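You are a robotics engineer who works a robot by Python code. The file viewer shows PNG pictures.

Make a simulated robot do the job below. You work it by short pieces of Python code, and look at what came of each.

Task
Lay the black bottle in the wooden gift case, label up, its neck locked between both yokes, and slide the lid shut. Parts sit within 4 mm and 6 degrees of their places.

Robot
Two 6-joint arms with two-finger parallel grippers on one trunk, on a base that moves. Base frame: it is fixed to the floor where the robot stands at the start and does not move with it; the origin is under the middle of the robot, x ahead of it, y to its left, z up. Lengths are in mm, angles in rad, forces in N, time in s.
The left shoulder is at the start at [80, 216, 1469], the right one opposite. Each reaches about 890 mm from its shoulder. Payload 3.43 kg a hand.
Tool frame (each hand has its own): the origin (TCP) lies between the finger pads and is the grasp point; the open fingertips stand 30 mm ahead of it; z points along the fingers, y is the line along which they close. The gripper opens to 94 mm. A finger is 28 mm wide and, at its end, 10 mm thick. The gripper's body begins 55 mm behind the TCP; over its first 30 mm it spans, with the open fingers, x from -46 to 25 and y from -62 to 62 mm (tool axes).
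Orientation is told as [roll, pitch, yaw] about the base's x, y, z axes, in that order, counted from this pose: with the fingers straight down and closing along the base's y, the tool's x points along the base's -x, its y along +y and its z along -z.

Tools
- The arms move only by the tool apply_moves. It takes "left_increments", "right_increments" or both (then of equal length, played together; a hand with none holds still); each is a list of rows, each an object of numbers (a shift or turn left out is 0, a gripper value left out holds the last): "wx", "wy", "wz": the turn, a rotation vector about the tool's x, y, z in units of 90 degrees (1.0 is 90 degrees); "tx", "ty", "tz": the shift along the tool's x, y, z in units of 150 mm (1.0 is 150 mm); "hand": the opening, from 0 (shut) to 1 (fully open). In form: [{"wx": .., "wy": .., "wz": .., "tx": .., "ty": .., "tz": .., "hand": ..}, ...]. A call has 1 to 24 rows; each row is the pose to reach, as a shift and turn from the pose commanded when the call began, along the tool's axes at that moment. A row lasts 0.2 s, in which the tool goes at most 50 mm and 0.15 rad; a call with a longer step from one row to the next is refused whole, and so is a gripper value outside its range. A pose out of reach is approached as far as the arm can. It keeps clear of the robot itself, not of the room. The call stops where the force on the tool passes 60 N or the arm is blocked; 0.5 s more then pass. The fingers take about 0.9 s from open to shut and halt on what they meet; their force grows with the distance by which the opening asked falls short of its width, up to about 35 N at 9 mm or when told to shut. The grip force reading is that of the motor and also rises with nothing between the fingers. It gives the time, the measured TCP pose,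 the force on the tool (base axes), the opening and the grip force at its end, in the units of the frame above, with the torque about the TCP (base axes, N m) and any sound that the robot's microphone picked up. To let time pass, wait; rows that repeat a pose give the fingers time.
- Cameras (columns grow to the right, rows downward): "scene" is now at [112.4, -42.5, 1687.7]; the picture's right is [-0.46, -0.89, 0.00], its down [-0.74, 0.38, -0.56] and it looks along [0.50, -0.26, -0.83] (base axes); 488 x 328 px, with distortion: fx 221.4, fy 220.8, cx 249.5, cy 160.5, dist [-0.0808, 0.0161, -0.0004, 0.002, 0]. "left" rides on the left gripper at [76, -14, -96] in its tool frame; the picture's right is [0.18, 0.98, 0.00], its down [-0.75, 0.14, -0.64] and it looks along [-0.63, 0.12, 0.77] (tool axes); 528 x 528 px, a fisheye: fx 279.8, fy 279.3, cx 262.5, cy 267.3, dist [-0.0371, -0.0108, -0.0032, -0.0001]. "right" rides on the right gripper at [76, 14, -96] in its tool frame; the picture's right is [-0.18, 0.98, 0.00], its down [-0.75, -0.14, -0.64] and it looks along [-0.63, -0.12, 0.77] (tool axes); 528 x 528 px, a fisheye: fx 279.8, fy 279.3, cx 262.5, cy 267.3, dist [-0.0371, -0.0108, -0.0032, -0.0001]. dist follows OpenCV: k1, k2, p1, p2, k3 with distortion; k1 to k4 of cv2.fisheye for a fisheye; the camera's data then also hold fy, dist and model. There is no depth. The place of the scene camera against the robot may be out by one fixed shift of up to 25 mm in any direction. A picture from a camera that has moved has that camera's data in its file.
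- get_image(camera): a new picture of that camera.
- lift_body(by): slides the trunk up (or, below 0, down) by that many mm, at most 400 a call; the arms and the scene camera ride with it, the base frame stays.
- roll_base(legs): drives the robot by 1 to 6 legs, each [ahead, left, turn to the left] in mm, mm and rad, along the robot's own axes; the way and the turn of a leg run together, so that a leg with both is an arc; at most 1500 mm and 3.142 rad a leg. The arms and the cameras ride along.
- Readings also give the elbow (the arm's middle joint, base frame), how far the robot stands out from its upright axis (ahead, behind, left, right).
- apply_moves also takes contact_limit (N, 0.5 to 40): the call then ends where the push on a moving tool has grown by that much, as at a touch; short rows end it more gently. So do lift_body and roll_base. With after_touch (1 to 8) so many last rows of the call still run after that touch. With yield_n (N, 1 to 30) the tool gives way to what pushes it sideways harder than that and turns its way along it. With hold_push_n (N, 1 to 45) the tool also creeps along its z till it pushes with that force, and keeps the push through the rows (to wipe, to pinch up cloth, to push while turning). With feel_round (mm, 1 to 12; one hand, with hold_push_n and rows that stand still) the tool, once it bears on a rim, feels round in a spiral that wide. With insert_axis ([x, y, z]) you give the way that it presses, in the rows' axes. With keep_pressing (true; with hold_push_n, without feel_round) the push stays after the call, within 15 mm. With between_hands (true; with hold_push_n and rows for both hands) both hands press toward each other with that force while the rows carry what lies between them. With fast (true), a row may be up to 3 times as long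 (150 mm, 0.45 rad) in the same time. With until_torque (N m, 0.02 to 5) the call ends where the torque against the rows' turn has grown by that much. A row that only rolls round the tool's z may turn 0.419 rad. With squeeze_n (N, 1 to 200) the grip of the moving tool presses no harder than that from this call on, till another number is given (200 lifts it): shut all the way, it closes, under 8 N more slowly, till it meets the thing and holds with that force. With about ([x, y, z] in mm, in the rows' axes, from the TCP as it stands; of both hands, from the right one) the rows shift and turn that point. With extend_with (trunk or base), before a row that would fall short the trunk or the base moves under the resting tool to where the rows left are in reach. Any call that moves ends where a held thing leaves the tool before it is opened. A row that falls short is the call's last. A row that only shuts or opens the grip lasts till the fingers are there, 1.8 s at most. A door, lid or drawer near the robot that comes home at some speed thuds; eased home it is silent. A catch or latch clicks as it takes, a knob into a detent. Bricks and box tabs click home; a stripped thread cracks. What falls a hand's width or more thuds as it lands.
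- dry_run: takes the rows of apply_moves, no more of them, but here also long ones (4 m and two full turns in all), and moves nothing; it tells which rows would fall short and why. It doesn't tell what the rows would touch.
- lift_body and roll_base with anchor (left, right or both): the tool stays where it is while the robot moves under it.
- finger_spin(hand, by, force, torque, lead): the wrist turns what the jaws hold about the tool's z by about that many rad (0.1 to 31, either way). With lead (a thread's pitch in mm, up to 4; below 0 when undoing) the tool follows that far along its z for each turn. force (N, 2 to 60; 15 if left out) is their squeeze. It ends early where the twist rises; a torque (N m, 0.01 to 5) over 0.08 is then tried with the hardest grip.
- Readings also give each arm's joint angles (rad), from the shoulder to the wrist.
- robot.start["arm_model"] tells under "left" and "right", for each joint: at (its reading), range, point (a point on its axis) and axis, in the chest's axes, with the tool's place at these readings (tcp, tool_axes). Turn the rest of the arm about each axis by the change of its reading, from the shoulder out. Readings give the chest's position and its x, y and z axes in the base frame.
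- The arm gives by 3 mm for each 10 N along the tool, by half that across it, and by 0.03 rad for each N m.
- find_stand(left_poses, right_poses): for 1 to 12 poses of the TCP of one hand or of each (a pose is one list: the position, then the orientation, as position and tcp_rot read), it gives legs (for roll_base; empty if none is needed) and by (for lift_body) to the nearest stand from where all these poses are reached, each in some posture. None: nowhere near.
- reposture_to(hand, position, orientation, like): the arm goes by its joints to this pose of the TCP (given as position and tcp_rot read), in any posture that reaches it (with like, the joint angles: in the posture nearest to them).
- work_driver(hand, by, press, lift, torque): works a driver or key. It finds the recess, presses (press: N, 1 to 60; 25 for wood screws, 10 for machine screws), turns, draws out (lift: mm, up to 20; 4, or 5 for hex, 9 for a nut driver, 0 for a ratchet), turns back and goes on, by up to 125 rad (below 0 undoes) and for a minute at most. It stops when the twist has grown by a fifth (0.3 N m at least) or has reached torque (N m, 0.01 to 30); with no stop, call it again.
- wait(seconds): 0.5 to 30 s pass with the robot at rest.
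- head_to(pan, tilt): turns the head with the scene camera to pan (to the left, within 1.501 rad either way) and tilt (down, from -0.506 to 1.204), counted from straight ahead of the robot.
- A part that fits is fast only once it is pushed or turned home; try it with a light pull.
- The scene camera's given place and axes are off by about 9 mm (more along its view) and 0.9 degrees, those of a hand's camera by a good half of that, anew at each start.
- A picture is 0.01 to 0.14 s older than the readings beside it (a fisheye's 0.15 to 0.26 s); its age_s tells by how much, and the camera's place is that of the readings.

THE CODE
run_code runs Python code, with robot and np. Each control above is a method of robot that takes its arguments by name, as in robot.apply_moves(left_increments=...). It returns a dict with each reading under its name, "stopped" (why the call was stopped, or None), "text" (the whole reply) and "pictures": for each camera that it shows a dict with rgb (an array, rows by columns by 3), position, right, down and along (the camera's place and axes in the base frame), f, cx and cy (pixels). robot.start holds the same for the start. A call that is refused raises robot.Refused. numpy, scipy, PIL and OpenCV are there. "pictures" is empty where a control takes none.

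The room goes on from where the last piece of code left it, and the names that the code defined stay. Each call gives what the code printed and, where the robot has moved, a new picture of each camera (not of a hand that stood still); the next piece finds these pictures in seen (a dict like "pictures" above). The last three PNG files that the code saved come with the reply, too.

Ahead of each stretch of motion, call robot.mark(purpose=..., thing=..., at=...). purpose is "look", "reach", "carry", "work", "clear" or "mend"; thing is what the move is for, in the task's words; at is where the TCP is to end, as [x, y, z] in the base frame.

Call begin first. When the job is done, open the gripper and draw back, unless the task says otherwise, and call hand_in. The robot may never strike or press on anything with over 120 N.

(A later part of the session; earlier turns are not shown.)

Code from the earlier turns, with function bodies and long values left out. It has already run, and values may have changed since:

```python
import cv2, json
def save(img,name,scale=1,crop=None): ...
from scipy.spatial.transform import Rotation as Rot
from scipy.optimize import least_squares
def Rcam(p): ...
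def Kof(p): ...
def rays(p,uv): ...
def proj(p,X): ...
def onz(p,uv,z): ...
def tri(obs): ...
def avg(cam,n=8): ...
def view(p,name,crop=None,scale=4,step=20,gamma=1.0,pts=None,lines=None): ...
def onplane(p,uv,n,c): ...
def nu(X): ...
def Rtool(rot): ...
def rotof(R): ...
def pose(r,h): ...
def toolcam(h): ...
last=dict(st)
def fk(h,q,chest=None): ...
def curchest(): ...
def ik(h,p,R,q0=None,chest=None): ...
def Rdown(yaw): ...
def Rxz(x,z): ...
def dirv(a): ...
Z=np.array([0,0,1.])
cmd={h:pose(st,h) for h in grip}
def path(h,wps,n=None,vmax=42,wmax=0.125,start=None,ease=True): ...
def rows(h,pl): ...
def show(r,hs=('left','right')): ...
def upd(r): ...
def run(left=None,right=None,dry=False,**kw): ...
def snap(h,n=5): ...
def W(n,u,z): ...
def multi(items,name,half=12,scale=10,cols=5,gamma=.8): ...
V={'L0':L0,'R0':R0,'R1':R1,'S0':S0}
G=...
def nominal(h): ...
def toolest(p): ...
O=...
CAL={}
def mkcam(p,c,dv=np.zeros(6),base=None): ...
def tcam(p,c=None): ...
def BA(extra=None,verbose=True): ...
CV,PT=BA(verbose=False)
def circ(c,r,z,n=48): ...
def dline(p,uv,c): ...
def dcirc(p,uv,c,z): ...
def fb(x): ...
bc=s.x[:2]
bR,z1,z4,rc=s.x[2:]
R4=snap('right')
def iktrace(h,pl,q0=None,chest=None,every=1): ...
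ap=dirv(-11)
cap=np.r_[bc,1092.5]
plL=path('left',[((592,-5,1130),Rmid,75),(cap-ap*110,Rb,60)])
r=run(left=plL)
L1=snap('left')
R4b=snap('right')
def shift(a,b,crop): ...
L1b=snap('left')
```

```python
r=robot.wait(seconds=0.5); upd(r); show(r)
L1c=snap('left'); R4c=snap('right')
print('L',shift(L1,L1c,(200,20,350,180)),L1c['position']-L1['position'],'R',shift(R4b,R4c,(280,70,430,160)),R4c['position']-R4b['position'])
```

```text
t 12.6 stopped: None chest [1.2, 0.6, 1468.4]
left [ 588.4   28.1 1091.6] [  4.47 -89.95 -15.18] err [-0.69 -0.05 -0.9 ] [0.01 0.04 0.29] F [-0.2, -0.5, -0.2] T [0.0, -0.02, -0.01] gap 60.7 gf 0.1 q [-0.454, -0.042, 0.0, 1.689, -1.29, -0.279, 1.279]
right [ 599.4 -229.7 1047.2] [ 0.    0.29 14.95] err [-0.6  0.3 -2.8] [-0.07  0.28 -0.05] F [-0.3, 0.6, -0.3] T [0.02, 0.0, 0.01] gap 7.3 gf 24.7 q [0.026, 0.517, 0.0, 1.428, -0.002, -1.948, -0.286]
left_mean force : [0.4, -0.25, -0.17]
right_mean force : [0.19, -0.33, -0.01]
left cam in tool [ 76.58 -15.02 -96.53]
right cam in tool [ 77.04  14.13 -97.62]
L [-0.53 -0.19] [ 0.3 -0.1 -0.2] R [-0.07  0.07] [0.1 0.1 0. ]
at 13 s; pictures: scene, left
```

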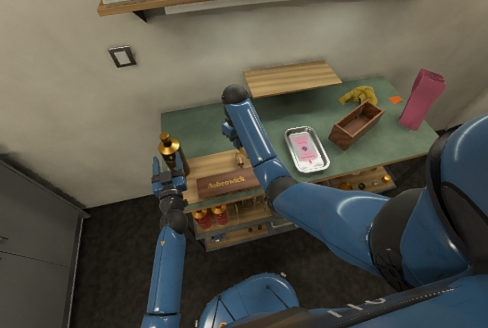

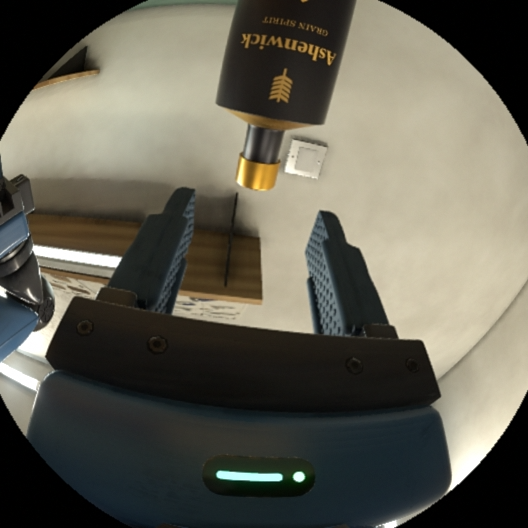

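```python
R4c['gap']=7.3; V['R4']=R4c; L1c['gap']=60.7; V['L1']=L1c
O['R4']={'idot':(316.0,109.8),'lFR':(193.9,114.8),'bFR':(139.7,205.1),'bNR':(174.3,25.4),'lNR':(219.3,29.1),'lFL':(426.0,194.9),'lNL':(456.6,131.2),'bNL':(498.6,167.3)}
CV,PT=BA()
l1=mkcam(L1c,CAL['left']); sh=np.array([-.5,-.2]); A_=lambda a:np.array(a)+sh
def oncyl(p,uv,c,R):
    d=rays(p,uv); o=p['position']; w=o[:2]-np.array(c); a=(d[:,:2]**2).sum(1); b=d[:,:2]@w; cc=w@w-R*R
    t=(-b-np.sqrt(np.maximum(b*b-a*cc,0)))/a; return o+d*t[:,None]
def fb(x):
    c=x[:2];R,rc,rn=x[2:5]; l=CV['L0']; r4=CV['R4']
    return np.r_[dline(l,[(262.3,180),(261,215),(260.3,240),(320,178),(333,204)],c)-R,
      dline(l1,A_([(215.5,102),(226,50),(237.5,5),(324.5,121),(340,60),(355,6)]),c)-R,
      dline(r4,[(413.5,272),(426,294),(466,345),(461,241),(494,286),(511,317)],c)-R,
      dline(l1,A_([(239.5,157),(236,178),(279.3,164),(274.7,185)]),c)-rc,dline(r4,[(489.7,386),(494.3,400),(512.3,368),(518,382)],c)-rc,
      dline(l1,A_([(247.5,128),(243.3,150),(283.7,133),(278.7,156)]),c)-rn,dline(r4,[(484,366),(489.5,379),(505.5,351),(510.5,363)],c)-rn]
s=least_squares(fb,[697,7,39,15,13]); print(s.x,s.fun)
bc=s.x[:2]; bR,rc,rn=s.x[2:]
st_=oncyl(l1,A_([(285.7,68.5),(278.3,101.5)]),bc,bR); print('label dir',np.degrees(np.arctan2(st_[:,1]-bc[1],st_[:,0]-bc[0])))
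print('cap top',oncyl(l1,A_([(255,190)]),bc,rc),oncyl(CV['R4'],[(507,393.5)],bc,rc))
print('cap bot',oncyl(l1,A_([(260,162.3)]),bc,rc),oncyl(CV['R4'],[(500,373)],bc,rc))
print('neck bot',oncyl(l1,A_([(266,128)]),bc,rn),oncyl(CV['R4'],[(491,352)],bc,rn))
print('shoulder',oncyl(l1,A_([(275,119.5)]),bc,bR),oncyl(CV['R4'],[(485,335)],bc,bR))
print('tool',l1['toolc'][0],cmd['left'][0])
```

```text
L0 rms 0.21 dv [-0.21  0.16  0.24] {}
R0 rms 0.22 dv [ 0.37 -0.51  0.09] {}
R1 rms 0.2 dv [ 0.1  -0.4   0.25] {}
S0 rms 0.28 dv [ 0.02  0.03 -0.01] {'lNR': [0.4, -0.8]}
R2 rms 0.17 dv [-0.08  0.24 -0.21] {}
R3 rms 0.14 dv [-0.24 -0.05 -0.01] {}
R4 rms 0.22 dv [ 0.04  0.53 -0.35] {}
grip R0 0.38
grip L0 0.45
grip R1 1.16
grip R2 0.36
grip L1 0.34
left [-1.65  5.28  1.51] [-0.38  0.07 -0.52] sd [0.54 0.22 1.1 ] [0.14 0.09 0.07]
right [-1.52 -2.78 -0.78] [ 0.01 -0.02  0.48] sd [0.54 0.25 1.11] [0.13 0.09 0.07]
scene [-11.65   0.54   4.36] [-0.18 -0.05 -0.01] sd [5.3  6.43 3.58] [0.38 0.31 0.18]
g [ 13.88   1.44  30.08  25.59  21.24 -65.26  25.6   38.73 -65.24]
[695.74   7.34  38.09  15.32  13.77] [  1.17   1.93   2.11  -1.36  -0.31   0.57   0.12  -0.14   1.09   0.44
   1.43   3.22   2.68 -13.79   1.04   0.8   -1.    -0.36  -0.41   0.2
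   0.49   1.3    1.25  -1.56  -0.91  -0.78  -0.71  -0.39  -0.08   1.04
   0.49   0.25   0.17]
label dir [166.44 166.16]
cap top [[ 680.84   10.92 1102.25]] [[ 687.9    -5.83 1107.41]]
cap bot [[ 680.74   10.46 1080.  ]] [[ 687.8    -5.77 1083.04]]
neck bot [[ 682.12    9.42 1054.48]] [[ 689.03   -4.7  1056.39]]
shoulder [[ 658.86   16.89 1043.34]] [[ 673.55  -23.63 1045.06]]
tool [ 588.08   27.68 1091.26] [ 589.09   28.15 1092.5 ]
at 13 s; pictures: none, as the robot has not moved
```

```python
s=least_squares(lambda x:np.delete(fb(x),13),[697,7,39,15,13]); print(s.x,s.fun)
bc=s.x[:2]; bR,rc,rn=s.x[2:]
st_=oncyl(l1,A_([(285.7,68.5),(278.3,101.5)]),bc,bR); la=np.degrees(np.arctan2(st_[:,1]-bc[1],st_[:,0]-bc[0])); print('label dir',la)
print('cap top',oncyl(l1,A_([(255,190)]),bc,rc),'bot',oncyl(l1,A_([(260,162.3)]),bc,rc))
# lateral position of cap as seen by the left camera alone
d=rays(l1,A_([(239.5,157),(236,178),(279.3,164),(274.7,185)]))[:,:2]; d/=np.linalg.norm(d,axis=1)[:,None]; d=d.mean(0); d/=np.linalg.norm(d)
o=l1['position'][:2]; cl=o+d*((bc-o)@d); print(cl)
st_=oncyl(l1,A_([(285.7,68.5),(278.3,101.5)]),cl,bR); la=np.degrees(np.arctan2(st_[:,1]-cl[1],st_[:,0]-cl[0])); print('label dir',la)
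```

```text
[697.14   7.35  39.23  15.39  13.84] [-0.19  0.58  0.76 -1.62 -0.56 -0.09 -0.54 -0.8   0.01 -0.65  0.35  1.08
  0.53  1.14  0.89 -0.9  -0.12 -0.17  0.01  0.31  0.14  0.09 -0.46  0.19
 -0.54 -0.46 -0.59 -0.27 -0.12 -0.67  1.36  1.28]
label dir [166.91 166.64]
cap top [[ 682.12   10.74 1102.83]] bot [[ 682.03   10.28 1080.43]]
[697.16   7.5 ]
label dir [167.13 166.86]
at 13 s; pictures: none, as the robot has not moved
```

```python
bc=np.array([697.15,7.5]); ap=dirv(-13.1); Rb=Rxz(-Z,ap); cap=np.r_[bc,1093.0]; pb=cap-ap*11+np.array([0,.3,0])
robot.mark(purpose='reach',thing='black bottle',at=pb.tolist())
pl=path('left',[(pb,Rb,50)],n=5)+[(pb,Rb,0.0)]
r=run(left=pl,squeeze_n=200)
L2=snap('left'); L2['gap']=last['left_finger_gap']; R5=snap('right')
view(mkcam(R5,CAL['right']),'r1.png',(380,200,528,440),4,10,gamma=.7)
```

```text
t 16.2 stopped: None chest [1.6, 0.7, 1468.4]
left [ 686.8    9.4 1091.5] [ -7.05 -89.67  -5.79] err [ 0.36 -0.89 -1.5 ] [0.03 0.33 0.27] F [-0.1, -0.1, 0.7] T [-0.02, -0.19, 0.07] gap 31.4 gf 35.0 q [-0.375, 0.23, 0.0, 1.36, -1.396, -0.154, 1.396]
left joints allow a turn about the tool's z of : [4.538, -1.571]
left cam in tool [ 76.47 -15.2  -96.7 ]
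right cam in tool [ 76.94  14.11 -97.62]
at 16 s; pictures: scene, left, r1.png
```

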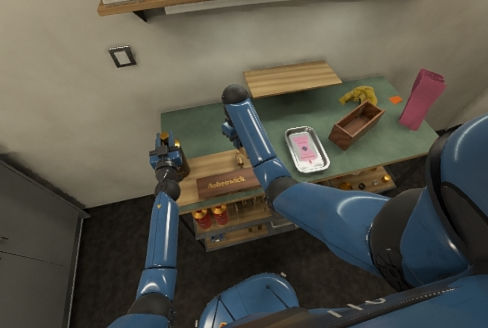

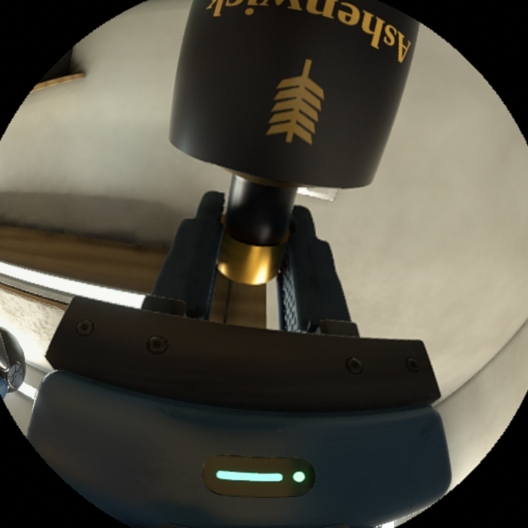

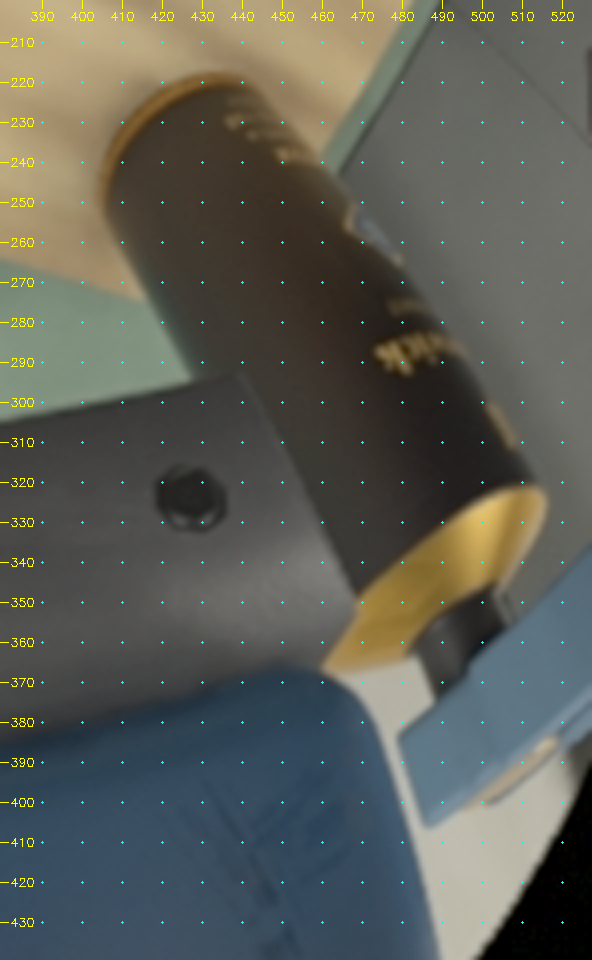

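```python
plL=path('left',[(pb+Z*60,Rb),((640,50,1205),Rxz(-Z,dirv(-25))),((480,200,1220),Rxz(-Z,dirv(-65)))],vmax=32,wmax=.09)
plR=path('right',[((590,-150,1050),Rdown(24))],n=len(plL))
iktrace('left',plL); iktrace('right',plR,every=5)
run(left=plL,right=plR,dry=True)
```

```text
0 [ 686.   10. 1105.] [-0.38  0.22  1.4  -1.2  -0.16  1.19] 0.0 elbow [ 190.  174. 1123.]
1 [ 686.   10. 1128.] [-0.38  0.22  1.48 -0.84 -0.2   0.83] 0.0 elbow [ 189.  174. 1123.]
2 [ 686.   10. 1154.] [-0.37  0.23  1.56 -0.59 -0.25  0.57] 0.0 elbow [ 191.  174. 1124.]
3 [ 675.   20. 1179.] [-0.32  0.2   1.68 -0.05 -0.3   0.05] 0.0 elbow [ 182.  182. 1120.]
4 [ 654.   38. 1199.] [-0.26  0.14  1.81  0.33 -0.4  -0.31] 0.0 elbow [ 165.  194. 1115.]
5 [ 634.   55. 1206.] [-0.19  0.09  1.9   0.61 -0.5  -0.55] 0.0 elbow [ 151.  203. 1111.]
6 [ 616.   71. 1210.] [-0.11  0.06  1.95  0.84 -0.61 -0.74] 0.0 elbow [ 139.  210. 1109.]
7 [ 598.   88. 1212.] [-0.02  0.03  1.99  1.01 -0.74 -0.87] 0.0 elbow [ 130.  215. 1107.]
8 [ 579.  105. 1215.] [ 0.07  0.02  2.02  1.15 -0.88 -0.96] 0.0 elbow [ 124.  219. 1107.]
9 [ 561.  122. 1217.] [ 0.15  0.01  2.03  1.26 -1.02 -1.01] 0.0 elbow [ 120.  223. 1106.]
10 [ 541.  140. 1218.] [ 0.24  0.01  2.04  1.35 -1.17 -1.05] 0.0 elbow [ 120.  226. 1106.]
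11 [ 522.  159. 1219.] [ 0.33  0.01  2.03  1.44 -1.32 -1.08] 0.0 elbow [ 121.  230. 1107.]
12 [ 502.  178. 1220.] [ 0.41  0.03  2.02  1.52 -1.47 -1.09] 0.0 elbow [ 125.  235. 1107.]
13 [ 487.  193. 1220.] [ 0.47  0.04  2.    1.57 -1.58 -1.1 ] 0.0 elbow [ 128.  240. 1108.]
14 [ 480.  200. 1220.] [ 0.5   0.05  1.99  1.6  -1.63 -1.1 ] 0.0 elbow [ 130.  243. 1108.]
0 [ 600. -228. 1050.] [ 0.03  0.51  1.44  0.   -1.95 -0.29] 0.0 elbow [ 291. -220. 1171.]
5 [ 596. -199. 1050.] [-0.03  0.5   1.46  0.   -1.96 -0.29] 0.0 elbow [ 288. -209. 1169.]
10 [ 592. -169. 1050.] [-0.09  0.5   1.47  0.   -1.96 -0.29] 0.0 elbow [ 286. -196. 1168.]
14 [ 590. -150. 1050.] [-0.13  0.5   1.47  0.   -1.96 -0.29] 0.0 elbow [ 285. -189. 1168.]
every row is in reach
at 16 s; pictures: scene
```

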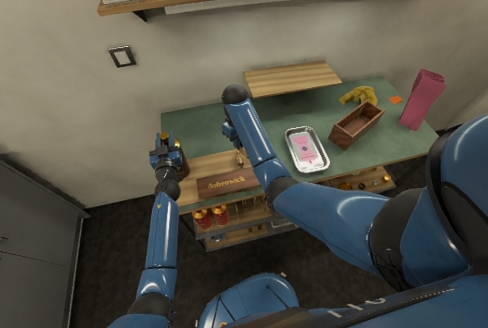

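```python
robot.mark(purpose='carry',thing='black bottle',at=[480,200,1220])
r=run(left=plL,right=plR)
L3=snap('left'); L3['gap']=last['left_finger_gap']
print(shift(L2,L3,(250,50,340,150)))
print(last['stands out'],last['robot x, y, heading'])
```

```text
t 20.4 stopped: None chest [1.2, 0.8, 1469.0]
left [ 475.2  200.4 1220.1] [-10.49 -89.73 -54.37] err [-4.8  0.4  0.1] [0.22 0.16 0.14] F [-0.9, 0.5, -5.5] T [0.06, 0.04, 0.0] gap 31.2 gf 35.0 q [0.506, 0.045, 0.0, 2.005, 1.597, -1.634, -1.091]
right [ 589.4 -150.3 1049.8] [ 0.    0.06 23.95] err [-0.6 -0.3 -0.2] [-0.02  0.05 -0.05] F [0.4, 0.4, -0.6] T [0.01, -0.01, 0.01] gap 7.3 gf 23.9 q [-0.127, 0.499, 0.0, 1.466, 0.0, -1.965, -0.291]
left joints allow a turn about the tool's z of : [1.92, -4.014]
right joints allow a turn about the tool's z of : [3.142, -2.618]
left cam in tool [ 76.77 -14.65 -96.8 ]
[-0.42 -1.45]
[638.0, 333.0, 443.0, 304.0] [4.2, 3.0, -0.0]
at 20 s; pictures: scene, right, left
```

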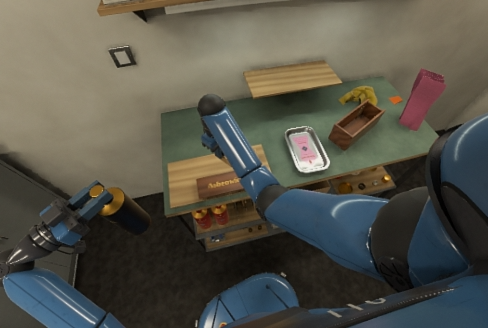

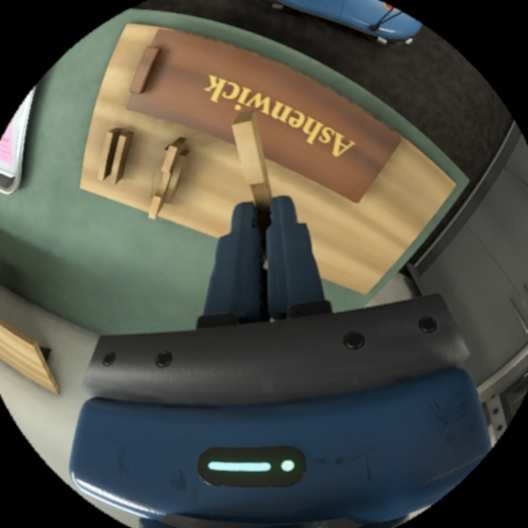

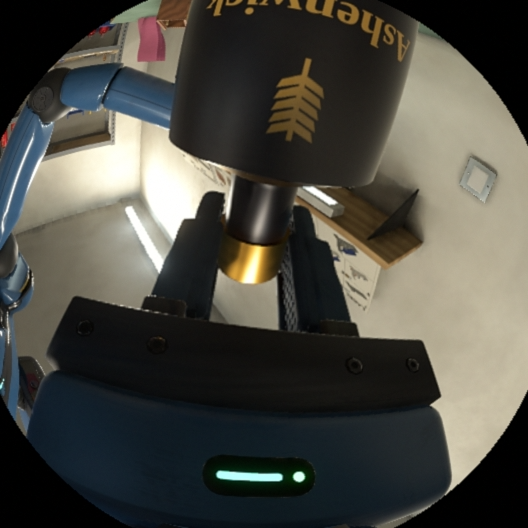

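```python
def leg(n,u,hd):
    x,y,h=last['robot x, y, heading']; cp=np.array(last['chest position']); d=(W(n,u,0)-cp)[:2]; th=np.radians(hd)-h
    a=-(h+th/2); v=np.array([[np.cos(a),-np.sin(a)],[np.sin(a),np.cos(a)]])@d/np.sinc(th/2/np.pi); return [float(v[0]),float(v[1]),float(th)]
lg=leg(180,-695,-12); print(lg)
robot.mark(purpose='carry',thing='lower yoke',at=W(770,-845,1050).tolist())
def drive(legs,**kw):
    c0=curchest(); r=robot.roll_base(legs=legs,**kw); upd(r); c1=curchest()
    for h in cmd:
        Q=c1[1]@c0[1].T; cmd[h]=(Q@(cmd[h][0]-c0[0])+c1[0],Q@cmd[h][1])
        u,s,vt=np.linalg.svd(cmd[h][1]); cmd[h]=(cmd[h][0],u@vt)
    show(r); print(r['robot x, y, heading'],nu(c1[0])); return r
r=drive([lg]); print(r['text'][:300])
```

```text
[105.44948053478285, -712.2299246172369, -0.20943951023931956]
t 24.6 stopped: None chest [31.3, -729.2, 1468.7]
left [ 537.  -632.1 1220.3] [131.04 -89.84 152.12] err [-3.88  1.37  0.85] [ 0.01 -0.15  0.07] F [0.0, 0.5, -5.6] T [0.1, 0.04, -0.01] gap 31.2 gf 35.5 q [0.504, 0.045, 0.0, 2.0, 1.602, -1.63, -1.098]
right [ 574.5 -999.6 1049.2] [-0.06  0.11 11.92] err [-1.74 -0.71 -0.78] [ 0.    0.09 -0.17] F [-1.0, 0.3, -0.7] T [-0.01, 0.05, 0.03] gap 7.3 gf 24.7 q [-0.127, 0.497, 0.0, 1.468, 0.0, -1.965, -0.291]
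[34.4, -731.9, -0.206] [[ 182.23 -706.76 1468.7 ]]
t: 24.6
left_position: [537.0, -632.1, 1220.3]
left_tcp_rot: [2.287, -1.568, 2.655]
left_force: [0.0, 0.5, -5.6]
left_torque: [0.1, 0.04, -0.01]
left_finger_gap: 31.2
left_grip_force: 35.5
left_joint angles: [0.504, 0.045, 0.0, 2.0, 1.602, -1.63, -1.098]
left_elbow: [205.0, -521.3, 1109.7]
right_pos
at 25 s; pictures: scene, right, left
```

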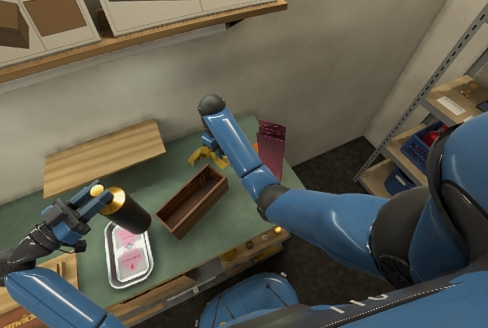

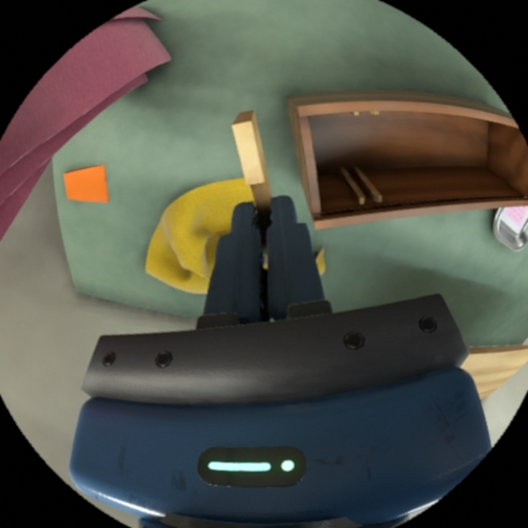

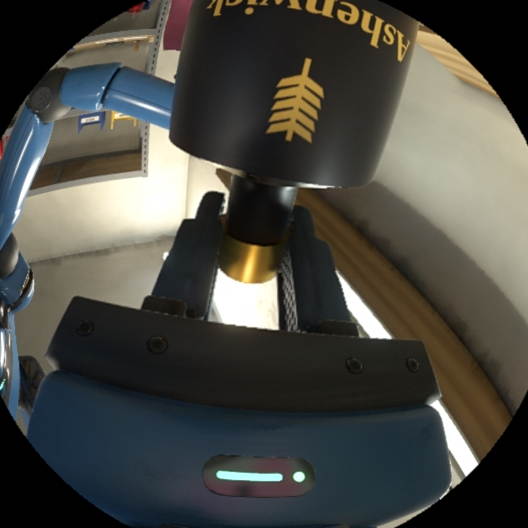

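```python
def settle(hs=('left','right')):
    r=robot.wait(seconds=0.5); upd(r); show(r,hs); return r
settle()
R6=snap('right',8); R6['gap']=7.3; S1=snap('scene',6); L4=snap('left',4)
q=mkcam(R6,CAL['right'])
view(q,'r1.png',(275,80,405,240),7,10,gamma=.6,pts=[PT[k] for k in 'ABCD'])
view(q,'r2.png',(398,80,528,240),7,10,gamma=.6,pts=[PT[k] for k in 'ABCD'])
view(S1,'s1.png',(140,100,310,250),6,10,gamma=.7)
```

```text
t 25.1 stopped: None chest [30.5, -732.3, 1468.8]
left [ 537.5 -634.6 1220.7] [111.84 -89.78 171.37] err [-3.38 -1.13  1.25] [ 0.05 -0.23  0.12] F [0.4, 0.5, -6.4] T [0.08, 0.02, -0.04] gap 31.2 gf 34.4 q [0.504, 0.045, 0.0, 2.0, 1.602, -1.63, -1.098]
right [  575.1 -1001.9  1049.1] [ 0.06  0.11 11.92] err [-1.14 -3.01 -0.88] [ 0.12  0.11 -0.17] F [-0.3, -0.5, 0.0] T [0.03, 0.0, 0.0] gap 7.3 gf 24.2 q [-0.127, 0.497, 0.0, 1.468, 0.0, -1.965, -0.291]
left_mean force : [0.02, -0.37, -5.36]
right_mean force : [0.0, -0.13, -0.62]
right cam in tool [ 76.2   14.3  -97.83]
left cam in tool [ 77.31 -14.62 -97.36]
at 25 s; pictures: scene, left, r1.png, r2.png, s1.png
```

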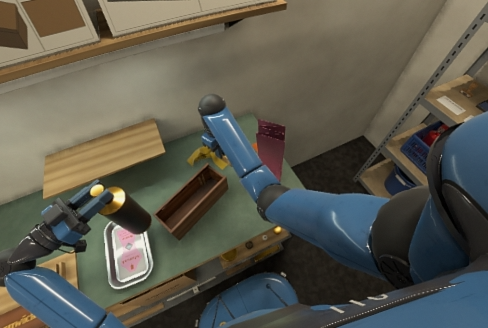

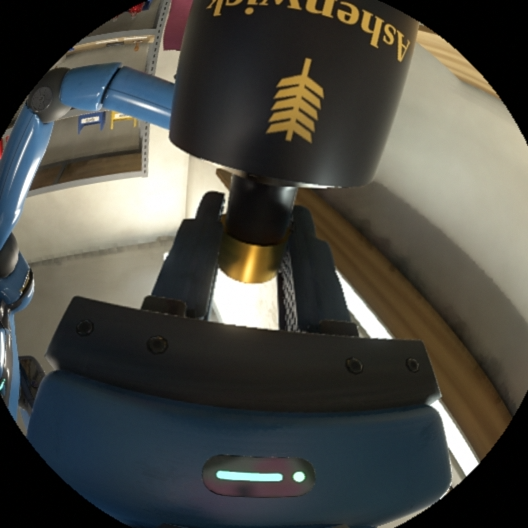

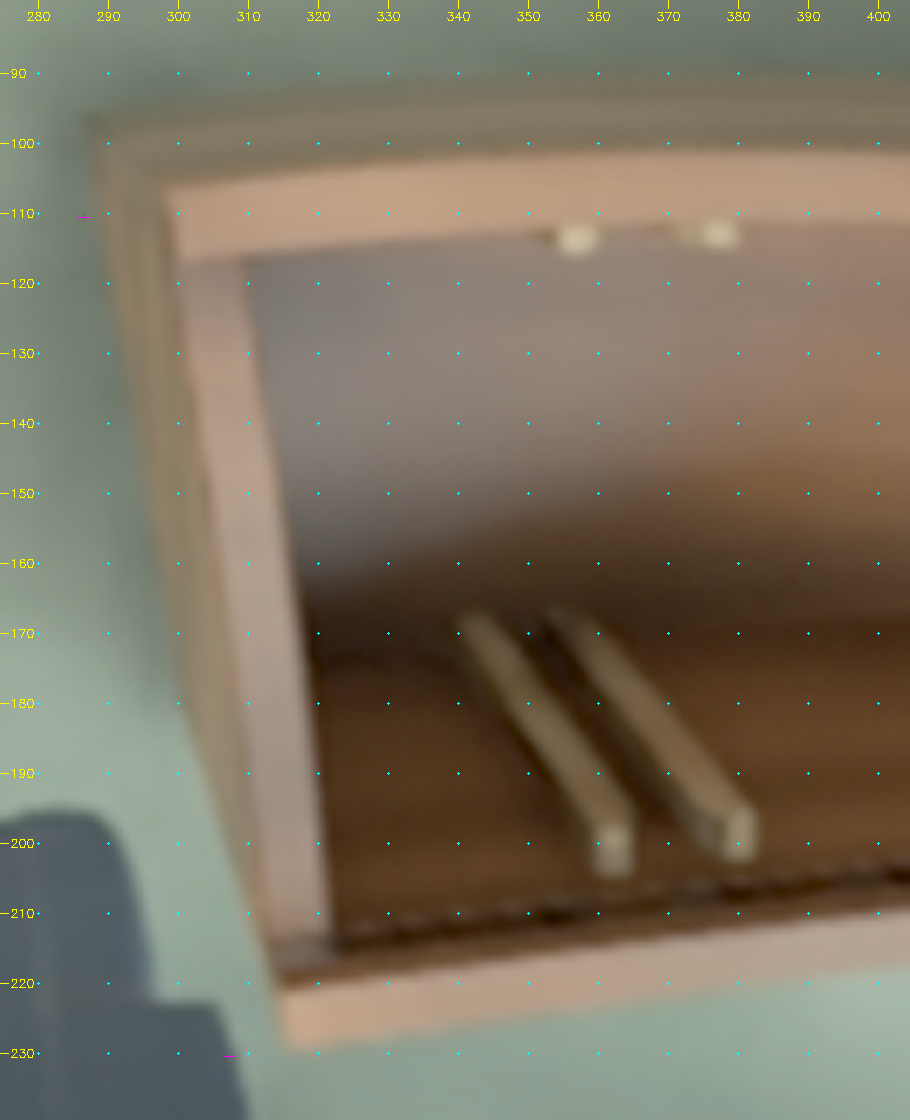

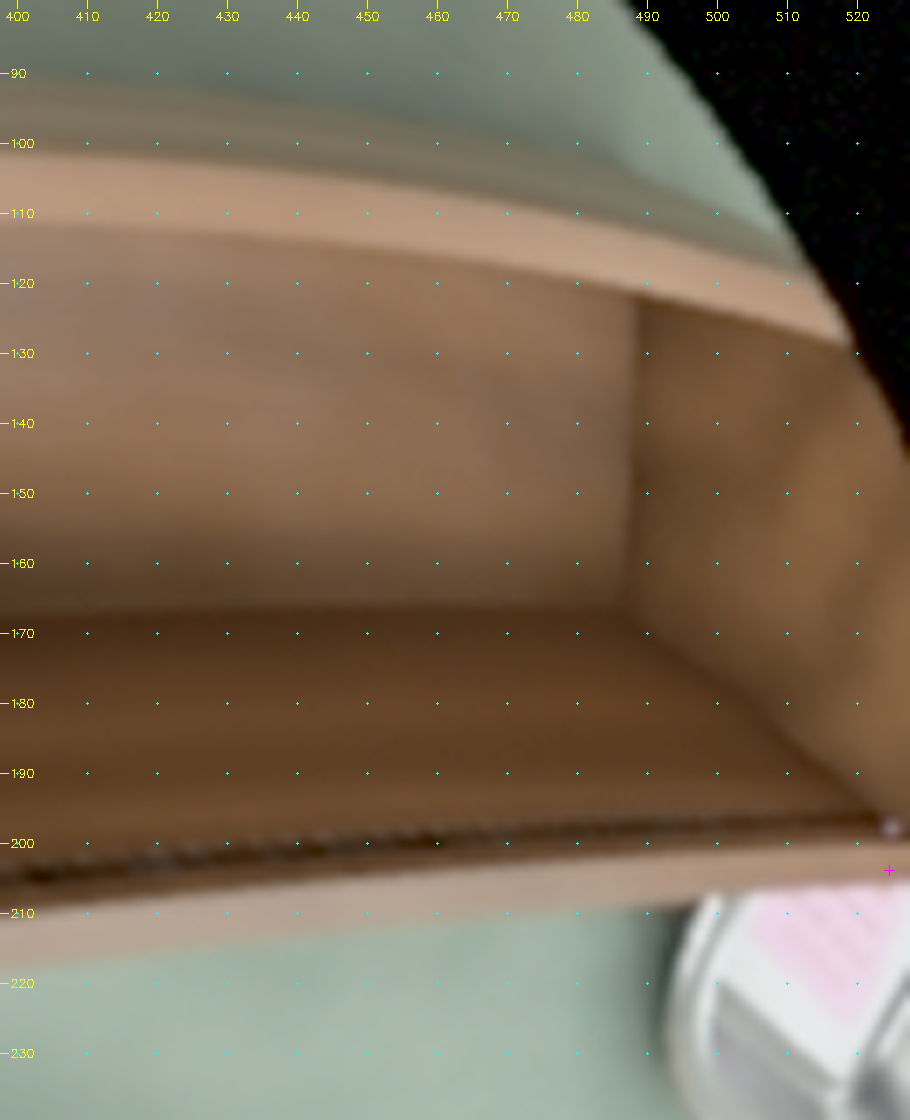

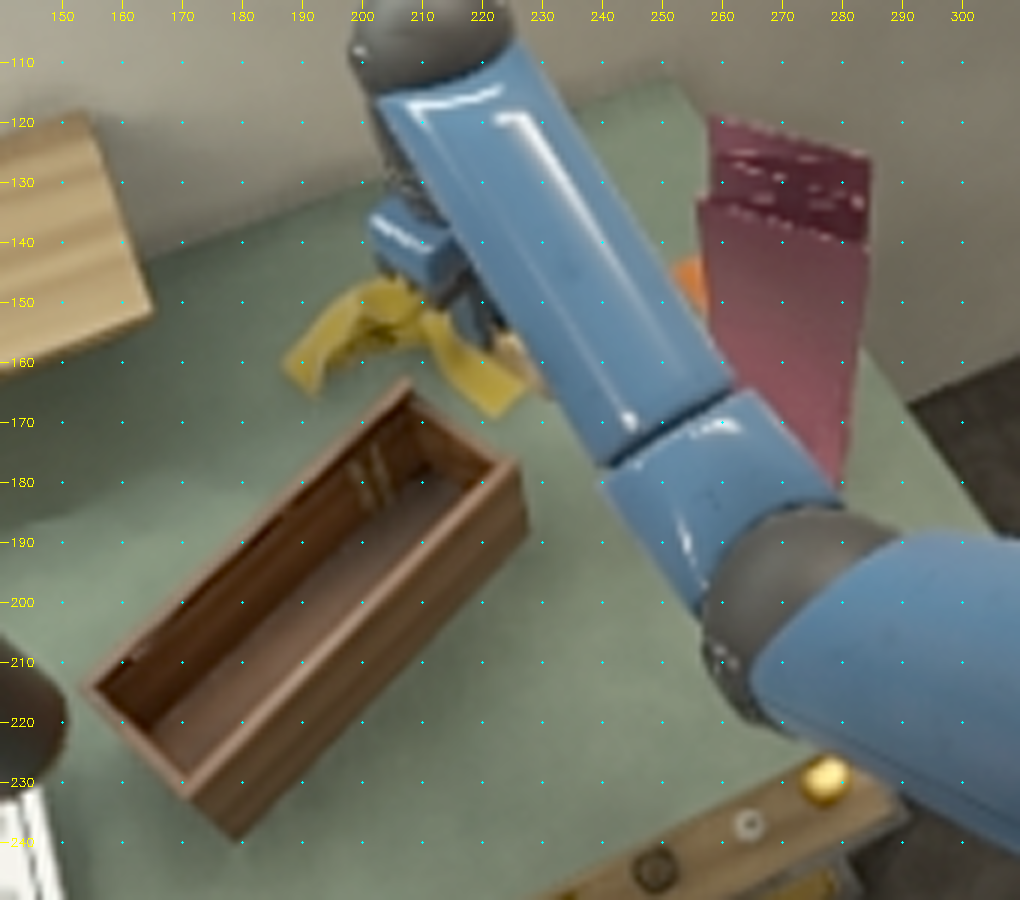

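```python
q=mkcam(R6,CAL['right']); s1=mkcam(S1,CAL['scene'])
for n,a,b in (('C',(298.7,106.7),(226,176)),('D',(315.2,229.7),(207,162.3))):
    print(n,tri([(q,a),(s1,b)]),tri([(q,a),(s1,b),(CV['R0'],O['R0'][n])]))
zt=951
C_,D_,Ci,Di=onz(q,[(298.7,106.7),(315.2,229.7),(300,117),(314.3,221.5)],zt)
far=onz(q,[(350,223.7),(400,217.2),(450,211.5),(490,208.3)],zt); near=onz(q,[(350,102),(400,101.3),(450,105.3),(500,116.5)],zt)
print(C_,D_,Ci,Di,np.linalg.norm(C_-D_),np.linalg.norm(Ci-Di))
e1=(far[-1]-D_)/np.linalg.norm(far[-1]-D_)+(near[-1]-C_)/np.linalg.norm(near[-1]-C_); e1/=np.linalg.norm(e1); e2=np.cross(e1,Z); o=(C_+D_)/2*[1,1,0]
print('yaw',np.degrees(np.arctan2(e2[1],e2[0])),o)
def bx(X): X=np.asarray(X,float).reshape(-1,3)-o; return np.c_[X@e1,X@e2,X[:,2]]
def B(s,w,z): return o+e1*s+e2*w+Z*z
print(bx(far),bx(near))
Wi=43
print('far wall pts',bx(onplane(q,[(359.7,205),(365,204.5),(377.7,202.8),(382.8,202.3),(487,166),(420,166.3),(323,212),(323,215),(420,201.7),(420,204),(525,198)],e2,o@e2+Wi)))
for z in (930,935): print('ribs',z,bx(onz(q,[(354,115.8),(360.3,115.5),(374.5,115),(380.3,114.8),(359.7,197.5),(364.7,197),(377.7,195.5),(382.5,195)],z)))
print('endwall',bx(onplane(q,[(301.5,125),(313,212)],e1,o@e1)))
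print('scene',bx(onz(s1,[(153,214.3),(171,233.3),(226,176),(207,162.3)],zt)))
for n,a,b in (('bag1',(421,67.5),(257.7,118.5)),('bag2',(442.5,75),(285,126)),('bag3',(445.5,85),(284.5,141)),('bag4',(423.5,75.5),(255.8,132.5))):
    X=tri([(CV['S0'],a),(s1,b)]); print(n,X,bx(X[0]),nu(X[0]))
tq=tcam(R6); print('yoke in tool',onplane(tq,[(231.5,124.3),(245.7,184.7),(239,112.3)],[0,1,0],-4),onplane(tq,[(231.5,124.3),(250.8,120.3),(245.7,184.7),(264,182)],[0,0,1],14.5),onplane(tq,[(239,112.3),(253.2,109.7)],[0,0,1],54.5))
```

```text
C (array([ 519.57, -981.78,  958.96]), [array([-0.8, -0.8]), array([-0.2, -0. ])]) (array([ 521.84, -982.03,  950.72]), [array([-2.9,  0.9]), array([-0.3,  0.6]), array([-0.2,  0.4])])
D (array([ 617.21, -960.61,  958.39]), [array([-0. , -0.1]), array([-0., -0.])]) (array([ 617.87, -960.82,  956.26]), [array([-0.8, -0.9]), array([0. , 0.1]), array([0.2, 0.5])])
[ 520.97 -980.15  951.  ] [ 621.95 -958.79  951.  ] [ 528.61 -978.85  951.  ] [ 613.99 -960.54  951.  ] 103.21357870142792 87.31994964140084
yaw 12.176150099411428 [ 571.46 -969.47    0.  ]
[[ 30.25  50.66 951.  ]
 [ 77.88  50.73 951.  ]
 [135.34  50.68 951.  ]
 [196.03  51.31 951.  ]] [[ 37.09 -51.76 951.  ]
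 [ 77.45 -52.07 951.  ]
 [127.23 -52.34 951.  ]
 [197.71 -51.31 951.  ]]
far wall pts [[ 44.11  43.   934.76]
 [ 49.11  43.   935.04]
 [ 61.69  43.   934.7 ]
 [ 66.77  43.   934.85]
 [279.61  43.   853.25]
 [152.18  43.   854.44]
 [  9.56  43.   938.38]
 [  8.59  43.   943.42]
 [103.82  43.   940.82]
 [101.58  43.   944.96]
 [273.52  43.   946.65]]
ribs 930 [[ 45.28 -37.06 930.  ]
 [ 50.66 -37.04 930.  ]
 [ 63.14 -37.04 930.  ]
 [ 68.39 -37.11 930.  ]
 [ 45.71  38.01 930.  ]
 [ 50.54  38.1  930.  ]
 [ 63.41  38.07 930.  ]
 [ 68.27  38.08 930.  ]]
ribs 935 [[ 43.75 -38.   935.  ]
 [ 49.02 -37.98 935.  ]
 [ 61.2  -37.97 935.  ]
 [ 66.34 -38.04 935.  ]
 [ 44.17  35.35 935.  ]
 [ 48.9   35.44 935.  ]
 [ 61.46  35.4  935.  ]
 [ 66.22  35.42 935.  ]]
endwall [[  0.   -37.71 950.8 ]
 [  0.    36.77 946.77]]
scene [[271.69  45.81 951.  ]
 [274.68 -54.39 951.  ]
 [ -4.42 -50.4  951.  ]
 [ -3.68  50.83 951.  ]]
bag1 (array([  564.65, -1171.6 ,  1106.61]), [array([0. , 0.1]), array([-0.1, -0.1])]) [[-196.15  -49.29 1106.61]] [[  795.9  -1028.6   1106.61]]
bag2 (array([  480.46, -1226.13,  1102.47]), [array([0.2, 0.4]), array([-0.3, -0.5])]) [[-231.7  -143.08 1102.47]] [[  724.89 -1099.45  1102.47]]
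bag3 (array([  430.87, -1178.13,  1099.18]), [array([-0.1, -0.2]), array([0.1, 0.2])]) [[-174.31 -181.43 1099.18]] [[  666.4  -1062.81  1099.18]]
bag4 (array([  515.13, -1121.25,  1109.72]), [array([-0., -0.]), array([0., 0.])]) [[-136.49  -87.08 1109.72]] [[ 736.99 -989.65 1109.72]]
yoke in tool [[56.9  -4.   15.19]
 [29.78 -4.   13.62]
 [56.56 -4.   54.81]] [[57.01 -3.91 14.5 ]
 [57.02  3.83 14.5 ]
 [29.43 -4.12 14.5 ]
 [29.14  3.79 14.5 ]] [[56.6  -3.97 54.5 ]
 [56.47  3.62 54.5 ]]
at 25 s; pictures: none, as the robot has not moved
```

```python
Ry=Rdown(12.18)
robot.mark(purpose='carry',thing='lower yoke',at=B(55.5,14.5,912).tolist())
def resync(h):
    p=snap(h,1); t,R=toolest(p); cmd[h]=(t,R)
resync('right')
r=run(right=path('right',[(B(20,12,1040),Ry),(B(55.5,14.5,1018),Ry)],vmax=30))
settle(('right',))
R7=snap('right',8); R7['gap']=7.3
q=mkcam(R7,CAL['right'])
view(q,'r1.png',(120,50,420,300),4,10,gamma=.6,lines=[[B(0,-51,953),B(280,-51,953)],[B(0,-43,953),B(280,-43,953)],[B(0,43,953),B(280,43,953)],[B(0,-51,953),B(0,51,953),B(280,51,953)]])
```

```text
right cam in tool [ 76.2   14.3  -97.83]
t 26.7 stopped: None chest [30.4, -732.3, 1468.8]
right [ 571.9 -910.8 1016. ] [ 0.06  0.11 11.92] err [-2.02  1.36 -2.  ] [ 0.03  0.12 -0.26] F [-0.3, -0.5, -0.6] T [-0.01, 0.02, 0.03] gap 7.3 gf 23.8 q [-0.304, 0.468, 0.0, 1.407, 0.0, -1.876, -0.113]
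right joints allow a turn about the tool's z of : [3.142, -2.793]
t 27.2 stopped: None chest [30.4, -732.3, 1468.8]
right [ 571.8 -911.1 1016.2] [ 0.06  0.11 11.92] err [-2.12  1.06 -1.8 ] [ 0.03  0.12 -0.26] F [0.7, 0.1, -1.1] T [0.01, -0.01, -0.03] gap 7.3 gf 23.9 q [-0.304, 0.468, 0.0, 1.408, 0.0, -1.876, -0.115]
left_mean force : [0.14, 0.0, -5.9]
right_mean force : [0.09, 0.21, -0.5]
right cam in tool [ 75.61  14.17 -96.83]
at 27 s; pictures: scene, right, left, r1.png
```

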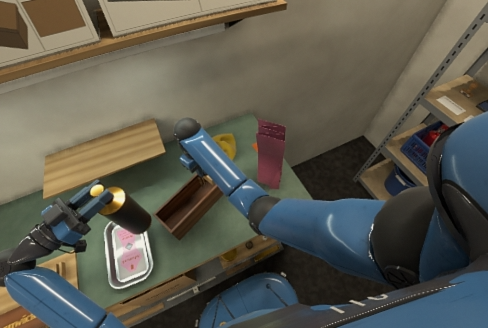

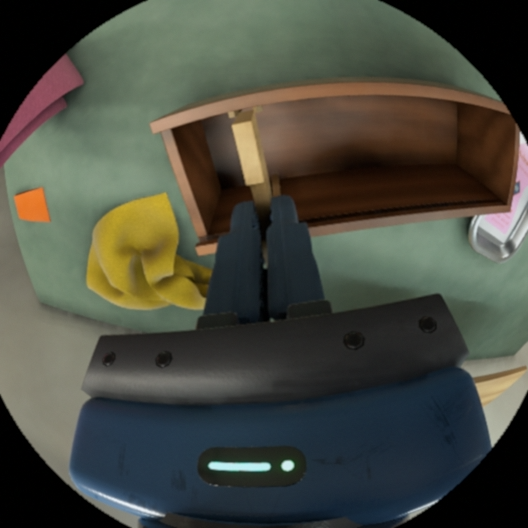

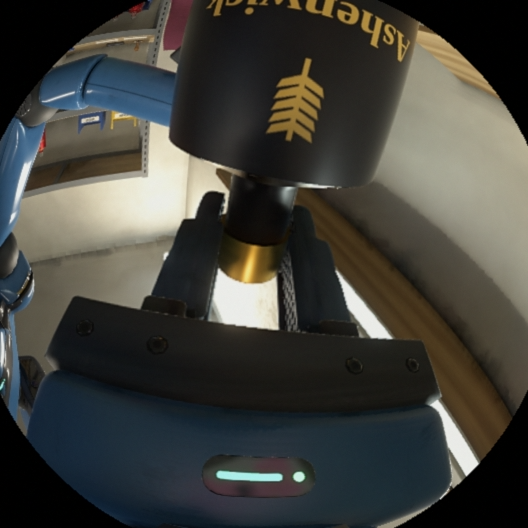

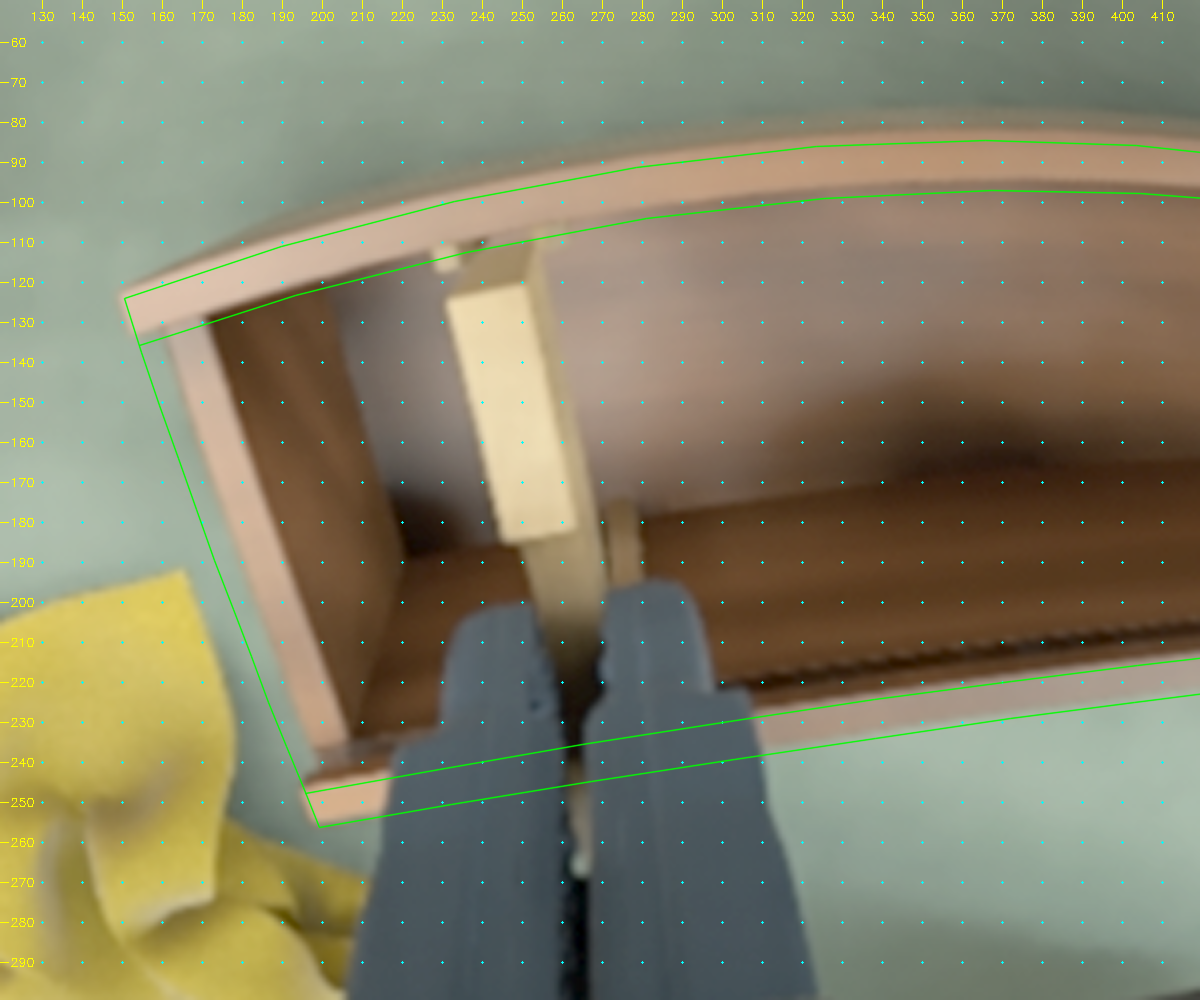

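```python
from scipy.ndimage import map_coordinates, gaussian_filter
def findedge(q,a,b,n=25,rng=3.0,mask=None,minsg=4):
    t=np.linspace(0,1,n)[:,None]; a=np.array(a,float); b=np.array(b,float); X=a+(b-a)*t
    uv=proj(q,X); d=proj(q,X+(b-a)*1e-3)-uv; d/=np.linalg.norm(d,axis=1)[:,None]; nr=np.c_[-d[:,1],d[:,0]]
    img=(q['rgb']/255.)**1.5*255; ss=np.arange(-rng-1,rng+1.01,.1); out=[]
    ims=[gaussian_filter(img[...,c],.5) for c in range(3)]
    for i in range(n):
        u=uv[i]
        if q['model']=='fisheye' and np.hypot(u[0]-262.5,u[1]-267.3)>283: continue
        if not(4<u[0]<img.shape[1]-5 and 4<u[1]<img.shape[0]-5): continue
        if mask is not None and mask(u): continue
        g=0
        for k in(-1,0,1):
            P_=u+k*d[i]+ss[:,None]*nr[i]
            g=g+np.stack([map_coordinates(ims[c],[P_[:,1],P_[:,0]],order=1) for c in range(3)],1)/3
        g=gaussian_filter(g,(4,0),order=(1,0),mode='nearest')*10; m=np.linalg.norm(g,axis=1); m0=m.copy(); m[:10]=0; m[-10:]=0
        j=m.argmax()
        if m[j]<minsg or m0[j]<m0[j-1] or m0[j]<m0[j+1]: continue
        out.append((t[i,0],u+ss[j]*nr[i],nr[i]))
    return out
def edgefit(par,sig,views,edges,rngs=(4,2,1.5),vsig=(.7,.0012),verbose=True):
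    """par: dict; sig: prior sd of the free ones; views: {name:(pic,mask)}; edges(par,view)->{name:(a,b)}"""
    ks=list(sig); vs=list(views); p0=dict(par); x=np.r_[[par[k] for k in ks],np.zeros(6*len(vs))]
    def un(x): p=dict(p0); p.update(zip(ks,x[:len(ks)])); return p,x[len(ks):].reshape(-1,6)
    def cam(v,dv):
        pic=views[v][0]
        return pic if pic.get('fixed') else mkcam(pic,CAL[pic['hand']],dv)
    for rng in rngs:
        p,dv=un(x); obs=[]
        for i,v in enumerate(vs):
            q=cam(v,dv[i])
            for e,(a,b) in edges(p,v).items():
                Lp=np.linalg.norm(np.diff(proj(q,[a,b]),axis=0)); f_=findedge(q,a,b,int(np.clip(Lp/4,4,40)),rng,views[v][1])
                if f_: obs.append((i,e,np.array([z[0] for z in f_]),np.array([z[1] for z in f_]),np.array([z[2] for z in f_])))
        def f(x,rep=False):
            p,dv=un(x); res=[[(p[k]-p0[k])/sig[k] for k in ks],(dv/np.r_[[vsig[0]]*3,[vsig[1]]*3]).ravel()]
            qs=[cam(v,dv[i]) for i,v in enumerate(vs)]; Es=[edges(p,v) for v in vs]; txt=[]
            for i,e,t,uv,nr in obs:
                a,b=Es[i][e]; r_=((proj(qs[i],np.array(a)+(np.array(b)-np.array(a))*t[:,None])-uv)*nr).sum(1); res.append(r_/.5)
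                if rep: txt.append(f'{vs[i]}.{e}:{len(t)}/{np.median(r_):.1f}/{r_.std():.1f}')
            if rep: print(' '.join(txt))
            return np.concatenate(res)
        s=least_squares(f,x,loss='cauchy',f_scale=1.5,x_scale='jac',max_nfev=30); x=s.x
    p,dv=un(x); sd=np.sqrt(np.diag(np.linalg.pinv(s.jac.T@s.jac)))
    if verbose:
        f(x,True); print({k:(round(float(p[k]),2),round(float(sd[i]),2)) for i,k in enumerate(ks)}); print('dv',dv[:,:3].round(2).tolist())
    return p,{v:cam(v,dv[i]) for i,v in enumerate(vs)}
def Bp(p):
    e2=dirv(p['yaw']); e1=dirv(p['yaw']+90); o=np.array([p['ox'],p['oy'],0]); return lambda s,w,z:o+e1*s+e2*w+Z*z
def boxedges(p,v):
    B=Bp(p); L,Wo,Wi,zt,ze,zf,t=[p[k] for k in('L','Wo','Wi','zt','ze','zf','t')]
    E={'no':(B(4,-Wo,zt),B(L-4,-Wo,zt)),'ni':(B(14,-Wi,zt),B(L-12,-Wi,zt)),'fo':(B(4,Wo,zt),B(L-60,Wo,zt)),'fi':(B(14,Wi,zt),B(L-12,Wi,zt)),
       'ei':(B(t,-Wi+6,ze),B(t,Wi-4,ze)),'ff':(B(90,Wi,zf),B(L-14,Wi,zf)),'cf':(B(L-t,-20,zf),B(L-t,Wi-4,zf)),
       'ne':(B(0,-Wo+2,zt),B(0,-Wi-2,zt)),'fe':(B(0,Wo-2,zt),B(0,Wi+2,zt))}
    if v!='R6': E.update({'eo':(B(0,-Wi+6,ze),B(0,Wi-4,ze)),'ci':(B(L-t,-Wi+4,zt),B(L-t,Wi-4,zt)),'co':(B(L,-Wi+4,zt),B(L,Wi-4,zt))})
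    return E
def polymask(*polys):
    ps=[np.array(p,np.float32) for p in polys]
    return lambda u:any(cv2.pointPolygonTest(p,(float(u[0]),float(u[1])),False)>=0 for p in ps)
mR=polymask([(222,100),(266,96),(300,190),(320,230),(335,300),(460,280),(528,528),(0,528),(80,330),(190,320),(210,230),(228,195)])
BX=dict(ox=o[0],oy=o[1],yaw=12.18,L=280,Wo=51,Wi=43,zt=953,ze=941,zf=858,t=8)
BX,cv=edgefit(BX,dict(ox=5,oy=5,yaw=2,L=8,Wo=2,Wi=2,zt=5,ze=5,zf=5,t=1),{'R6':(R6,mR),'R7':(R7,mR)},boxedges)
def setbox(p):
    global o,e1,e2
    e2=dirv(p['yaw']); e1=dirv(p['yaw']+90); o=np.array([p['ox'],p['oy'],0])
setbox(BX)
tq=tcam(R7); tq['fixed']=True
def yedges(p,v):
    f=lambda x,y,z:np.array([p['x']+x,p['y']+y,p['z']+z]); h=p['h']
    return {'end':(f(0,-h+1,0),f(0,h-1,0)),'l':(f(-2,-h,0),f(-26,-h,0)),'r':(f(-2,h,0),f(-26,h,0)),'n':(f(-p['horn'],-h+2,0),f(-p['horn'],h-1,0))}
YK,_=edgefit(dict(x=56.7,y=0,z=14.5,h=4,horn=28),dict(x=3,y=1,z=1,h=.2,horn=.5),{'t':(tq,None)},yedges)
t,R=cv['R7']['toolc']; print('tool in box',bx(t),np.degrees(rotof(R)),'cmd',bx(cmd['right'][0]))
for x in (YK['x'],YK['x']-84.5): print(bx([t+R@[x,0,YK['z']],t+R@[x,0,YK['z']+40]]))
print('ribs',bx(onz(cv['R6'],[(354,115.8),(360.3,115.5),(374.5,115),(380.3,114.8),(359.7,197.5),(364.7,197),(377.7,195.5),(382.5,195)],934)))
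print('ribs',bx(onz(cv['R7'],[(227.7,116),(234.5,114.5),(260.5,109)],934)))
view(cv['R7'],'r1.png',(130,60,528,290),3,20,gamma=.6,lines=[list(e) for e in boxedges(BX,'R7').values()])
view(cv['R7'],'r2.png',(205,85,285,145),12,10,gamma=.8)
```

```text
R6.no:28/-0.1/0.1 R6.ni:30/-0.0/0.2 R6.fo:40/-0.1/0.2 R6.fi:38/0.1/0.1 R6.ei:22/0.1/0.3 R6.ff:11/0.2/0.1 R6.cf:8/0.0/0.2 R6.ne:4/-0.3/0.1 R7.no:33/-0.1/0.2 R7.ni:32/0.1/0.1 R7.fo:25/-0.1/0.2 R7.fi:28/0.0/0.1 R7.ei:25/-0.1/0.2 R7.ff:4/0.1/0.1 R7.cf:10/0.1/0.1 R7.ne:4/0.1/0.0 R7.fe:4/0.1/0.0 R7.eo:25/0.2/0.4 R7.ci:15/-0.3/0.1 R7.co:13/0.1/0.4
{'ox': (570.21, 0.76), 'oy': (-969.92, 0.54), 'yaw': (12.28, 0.06), 'L': (278.02, 2.21), 'Wo': (50.9, 0.4), 'Wi': (43.14, 0.34), 'zt': (953.97, 1.42), 'ze': (941.18, 1.52), 'zf': (858.1, 2.16), 't': (7.31, 0.12)}
dv [[-0.12, -0.18, -0.12], [0.14, 0.19, 0.1]]
t.end:4/-0.0/0.1 t.l:13/-0.0/0.1 t.r:13/0.0/0.1 t.n:4/0.0/0.1
{'x': (56.86, 0.19), 'y': (-0.21, 0.11), 'z': (14.81, 0.97), 'h': (3.92, 0.05), 'horn': (27.72, 0.27)}
dv [[0.0, 0.0, 0.0]]
tool in box [[  57.35   14.45 1016.73]] [-0.02  0.11 11.91] cmd [[  55.64   15.91 1018.  ]]
[[  57.71  -42.44 1002.03]
 [  57.7   -42.51  962.03]]
[[  57.17   42.06 1001.87]
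 [  57.15   41.99  961.87]]
ribs [[ 43.99 -36.55 934.  ]
 [ 49.27 -36.52 934.  ]
 [ 61.5  -36.5  934.  ]
 [ 66.65 -36.56 934.  ]
 [ 44.29  37.09 934.  ]
 [ 49.03  37.19 934.  ]
 [ 61.65  37.17 934.  ]
 [ 66.42  37.19 934.  ]]
ribs [[ 43.38 -38.21 934.  ]
 [ 47.77 -38.18 934.  ]
 [ 64.39 -38.33 934.  ]]
at 27 s; pictures: r1.png, r2.png
```

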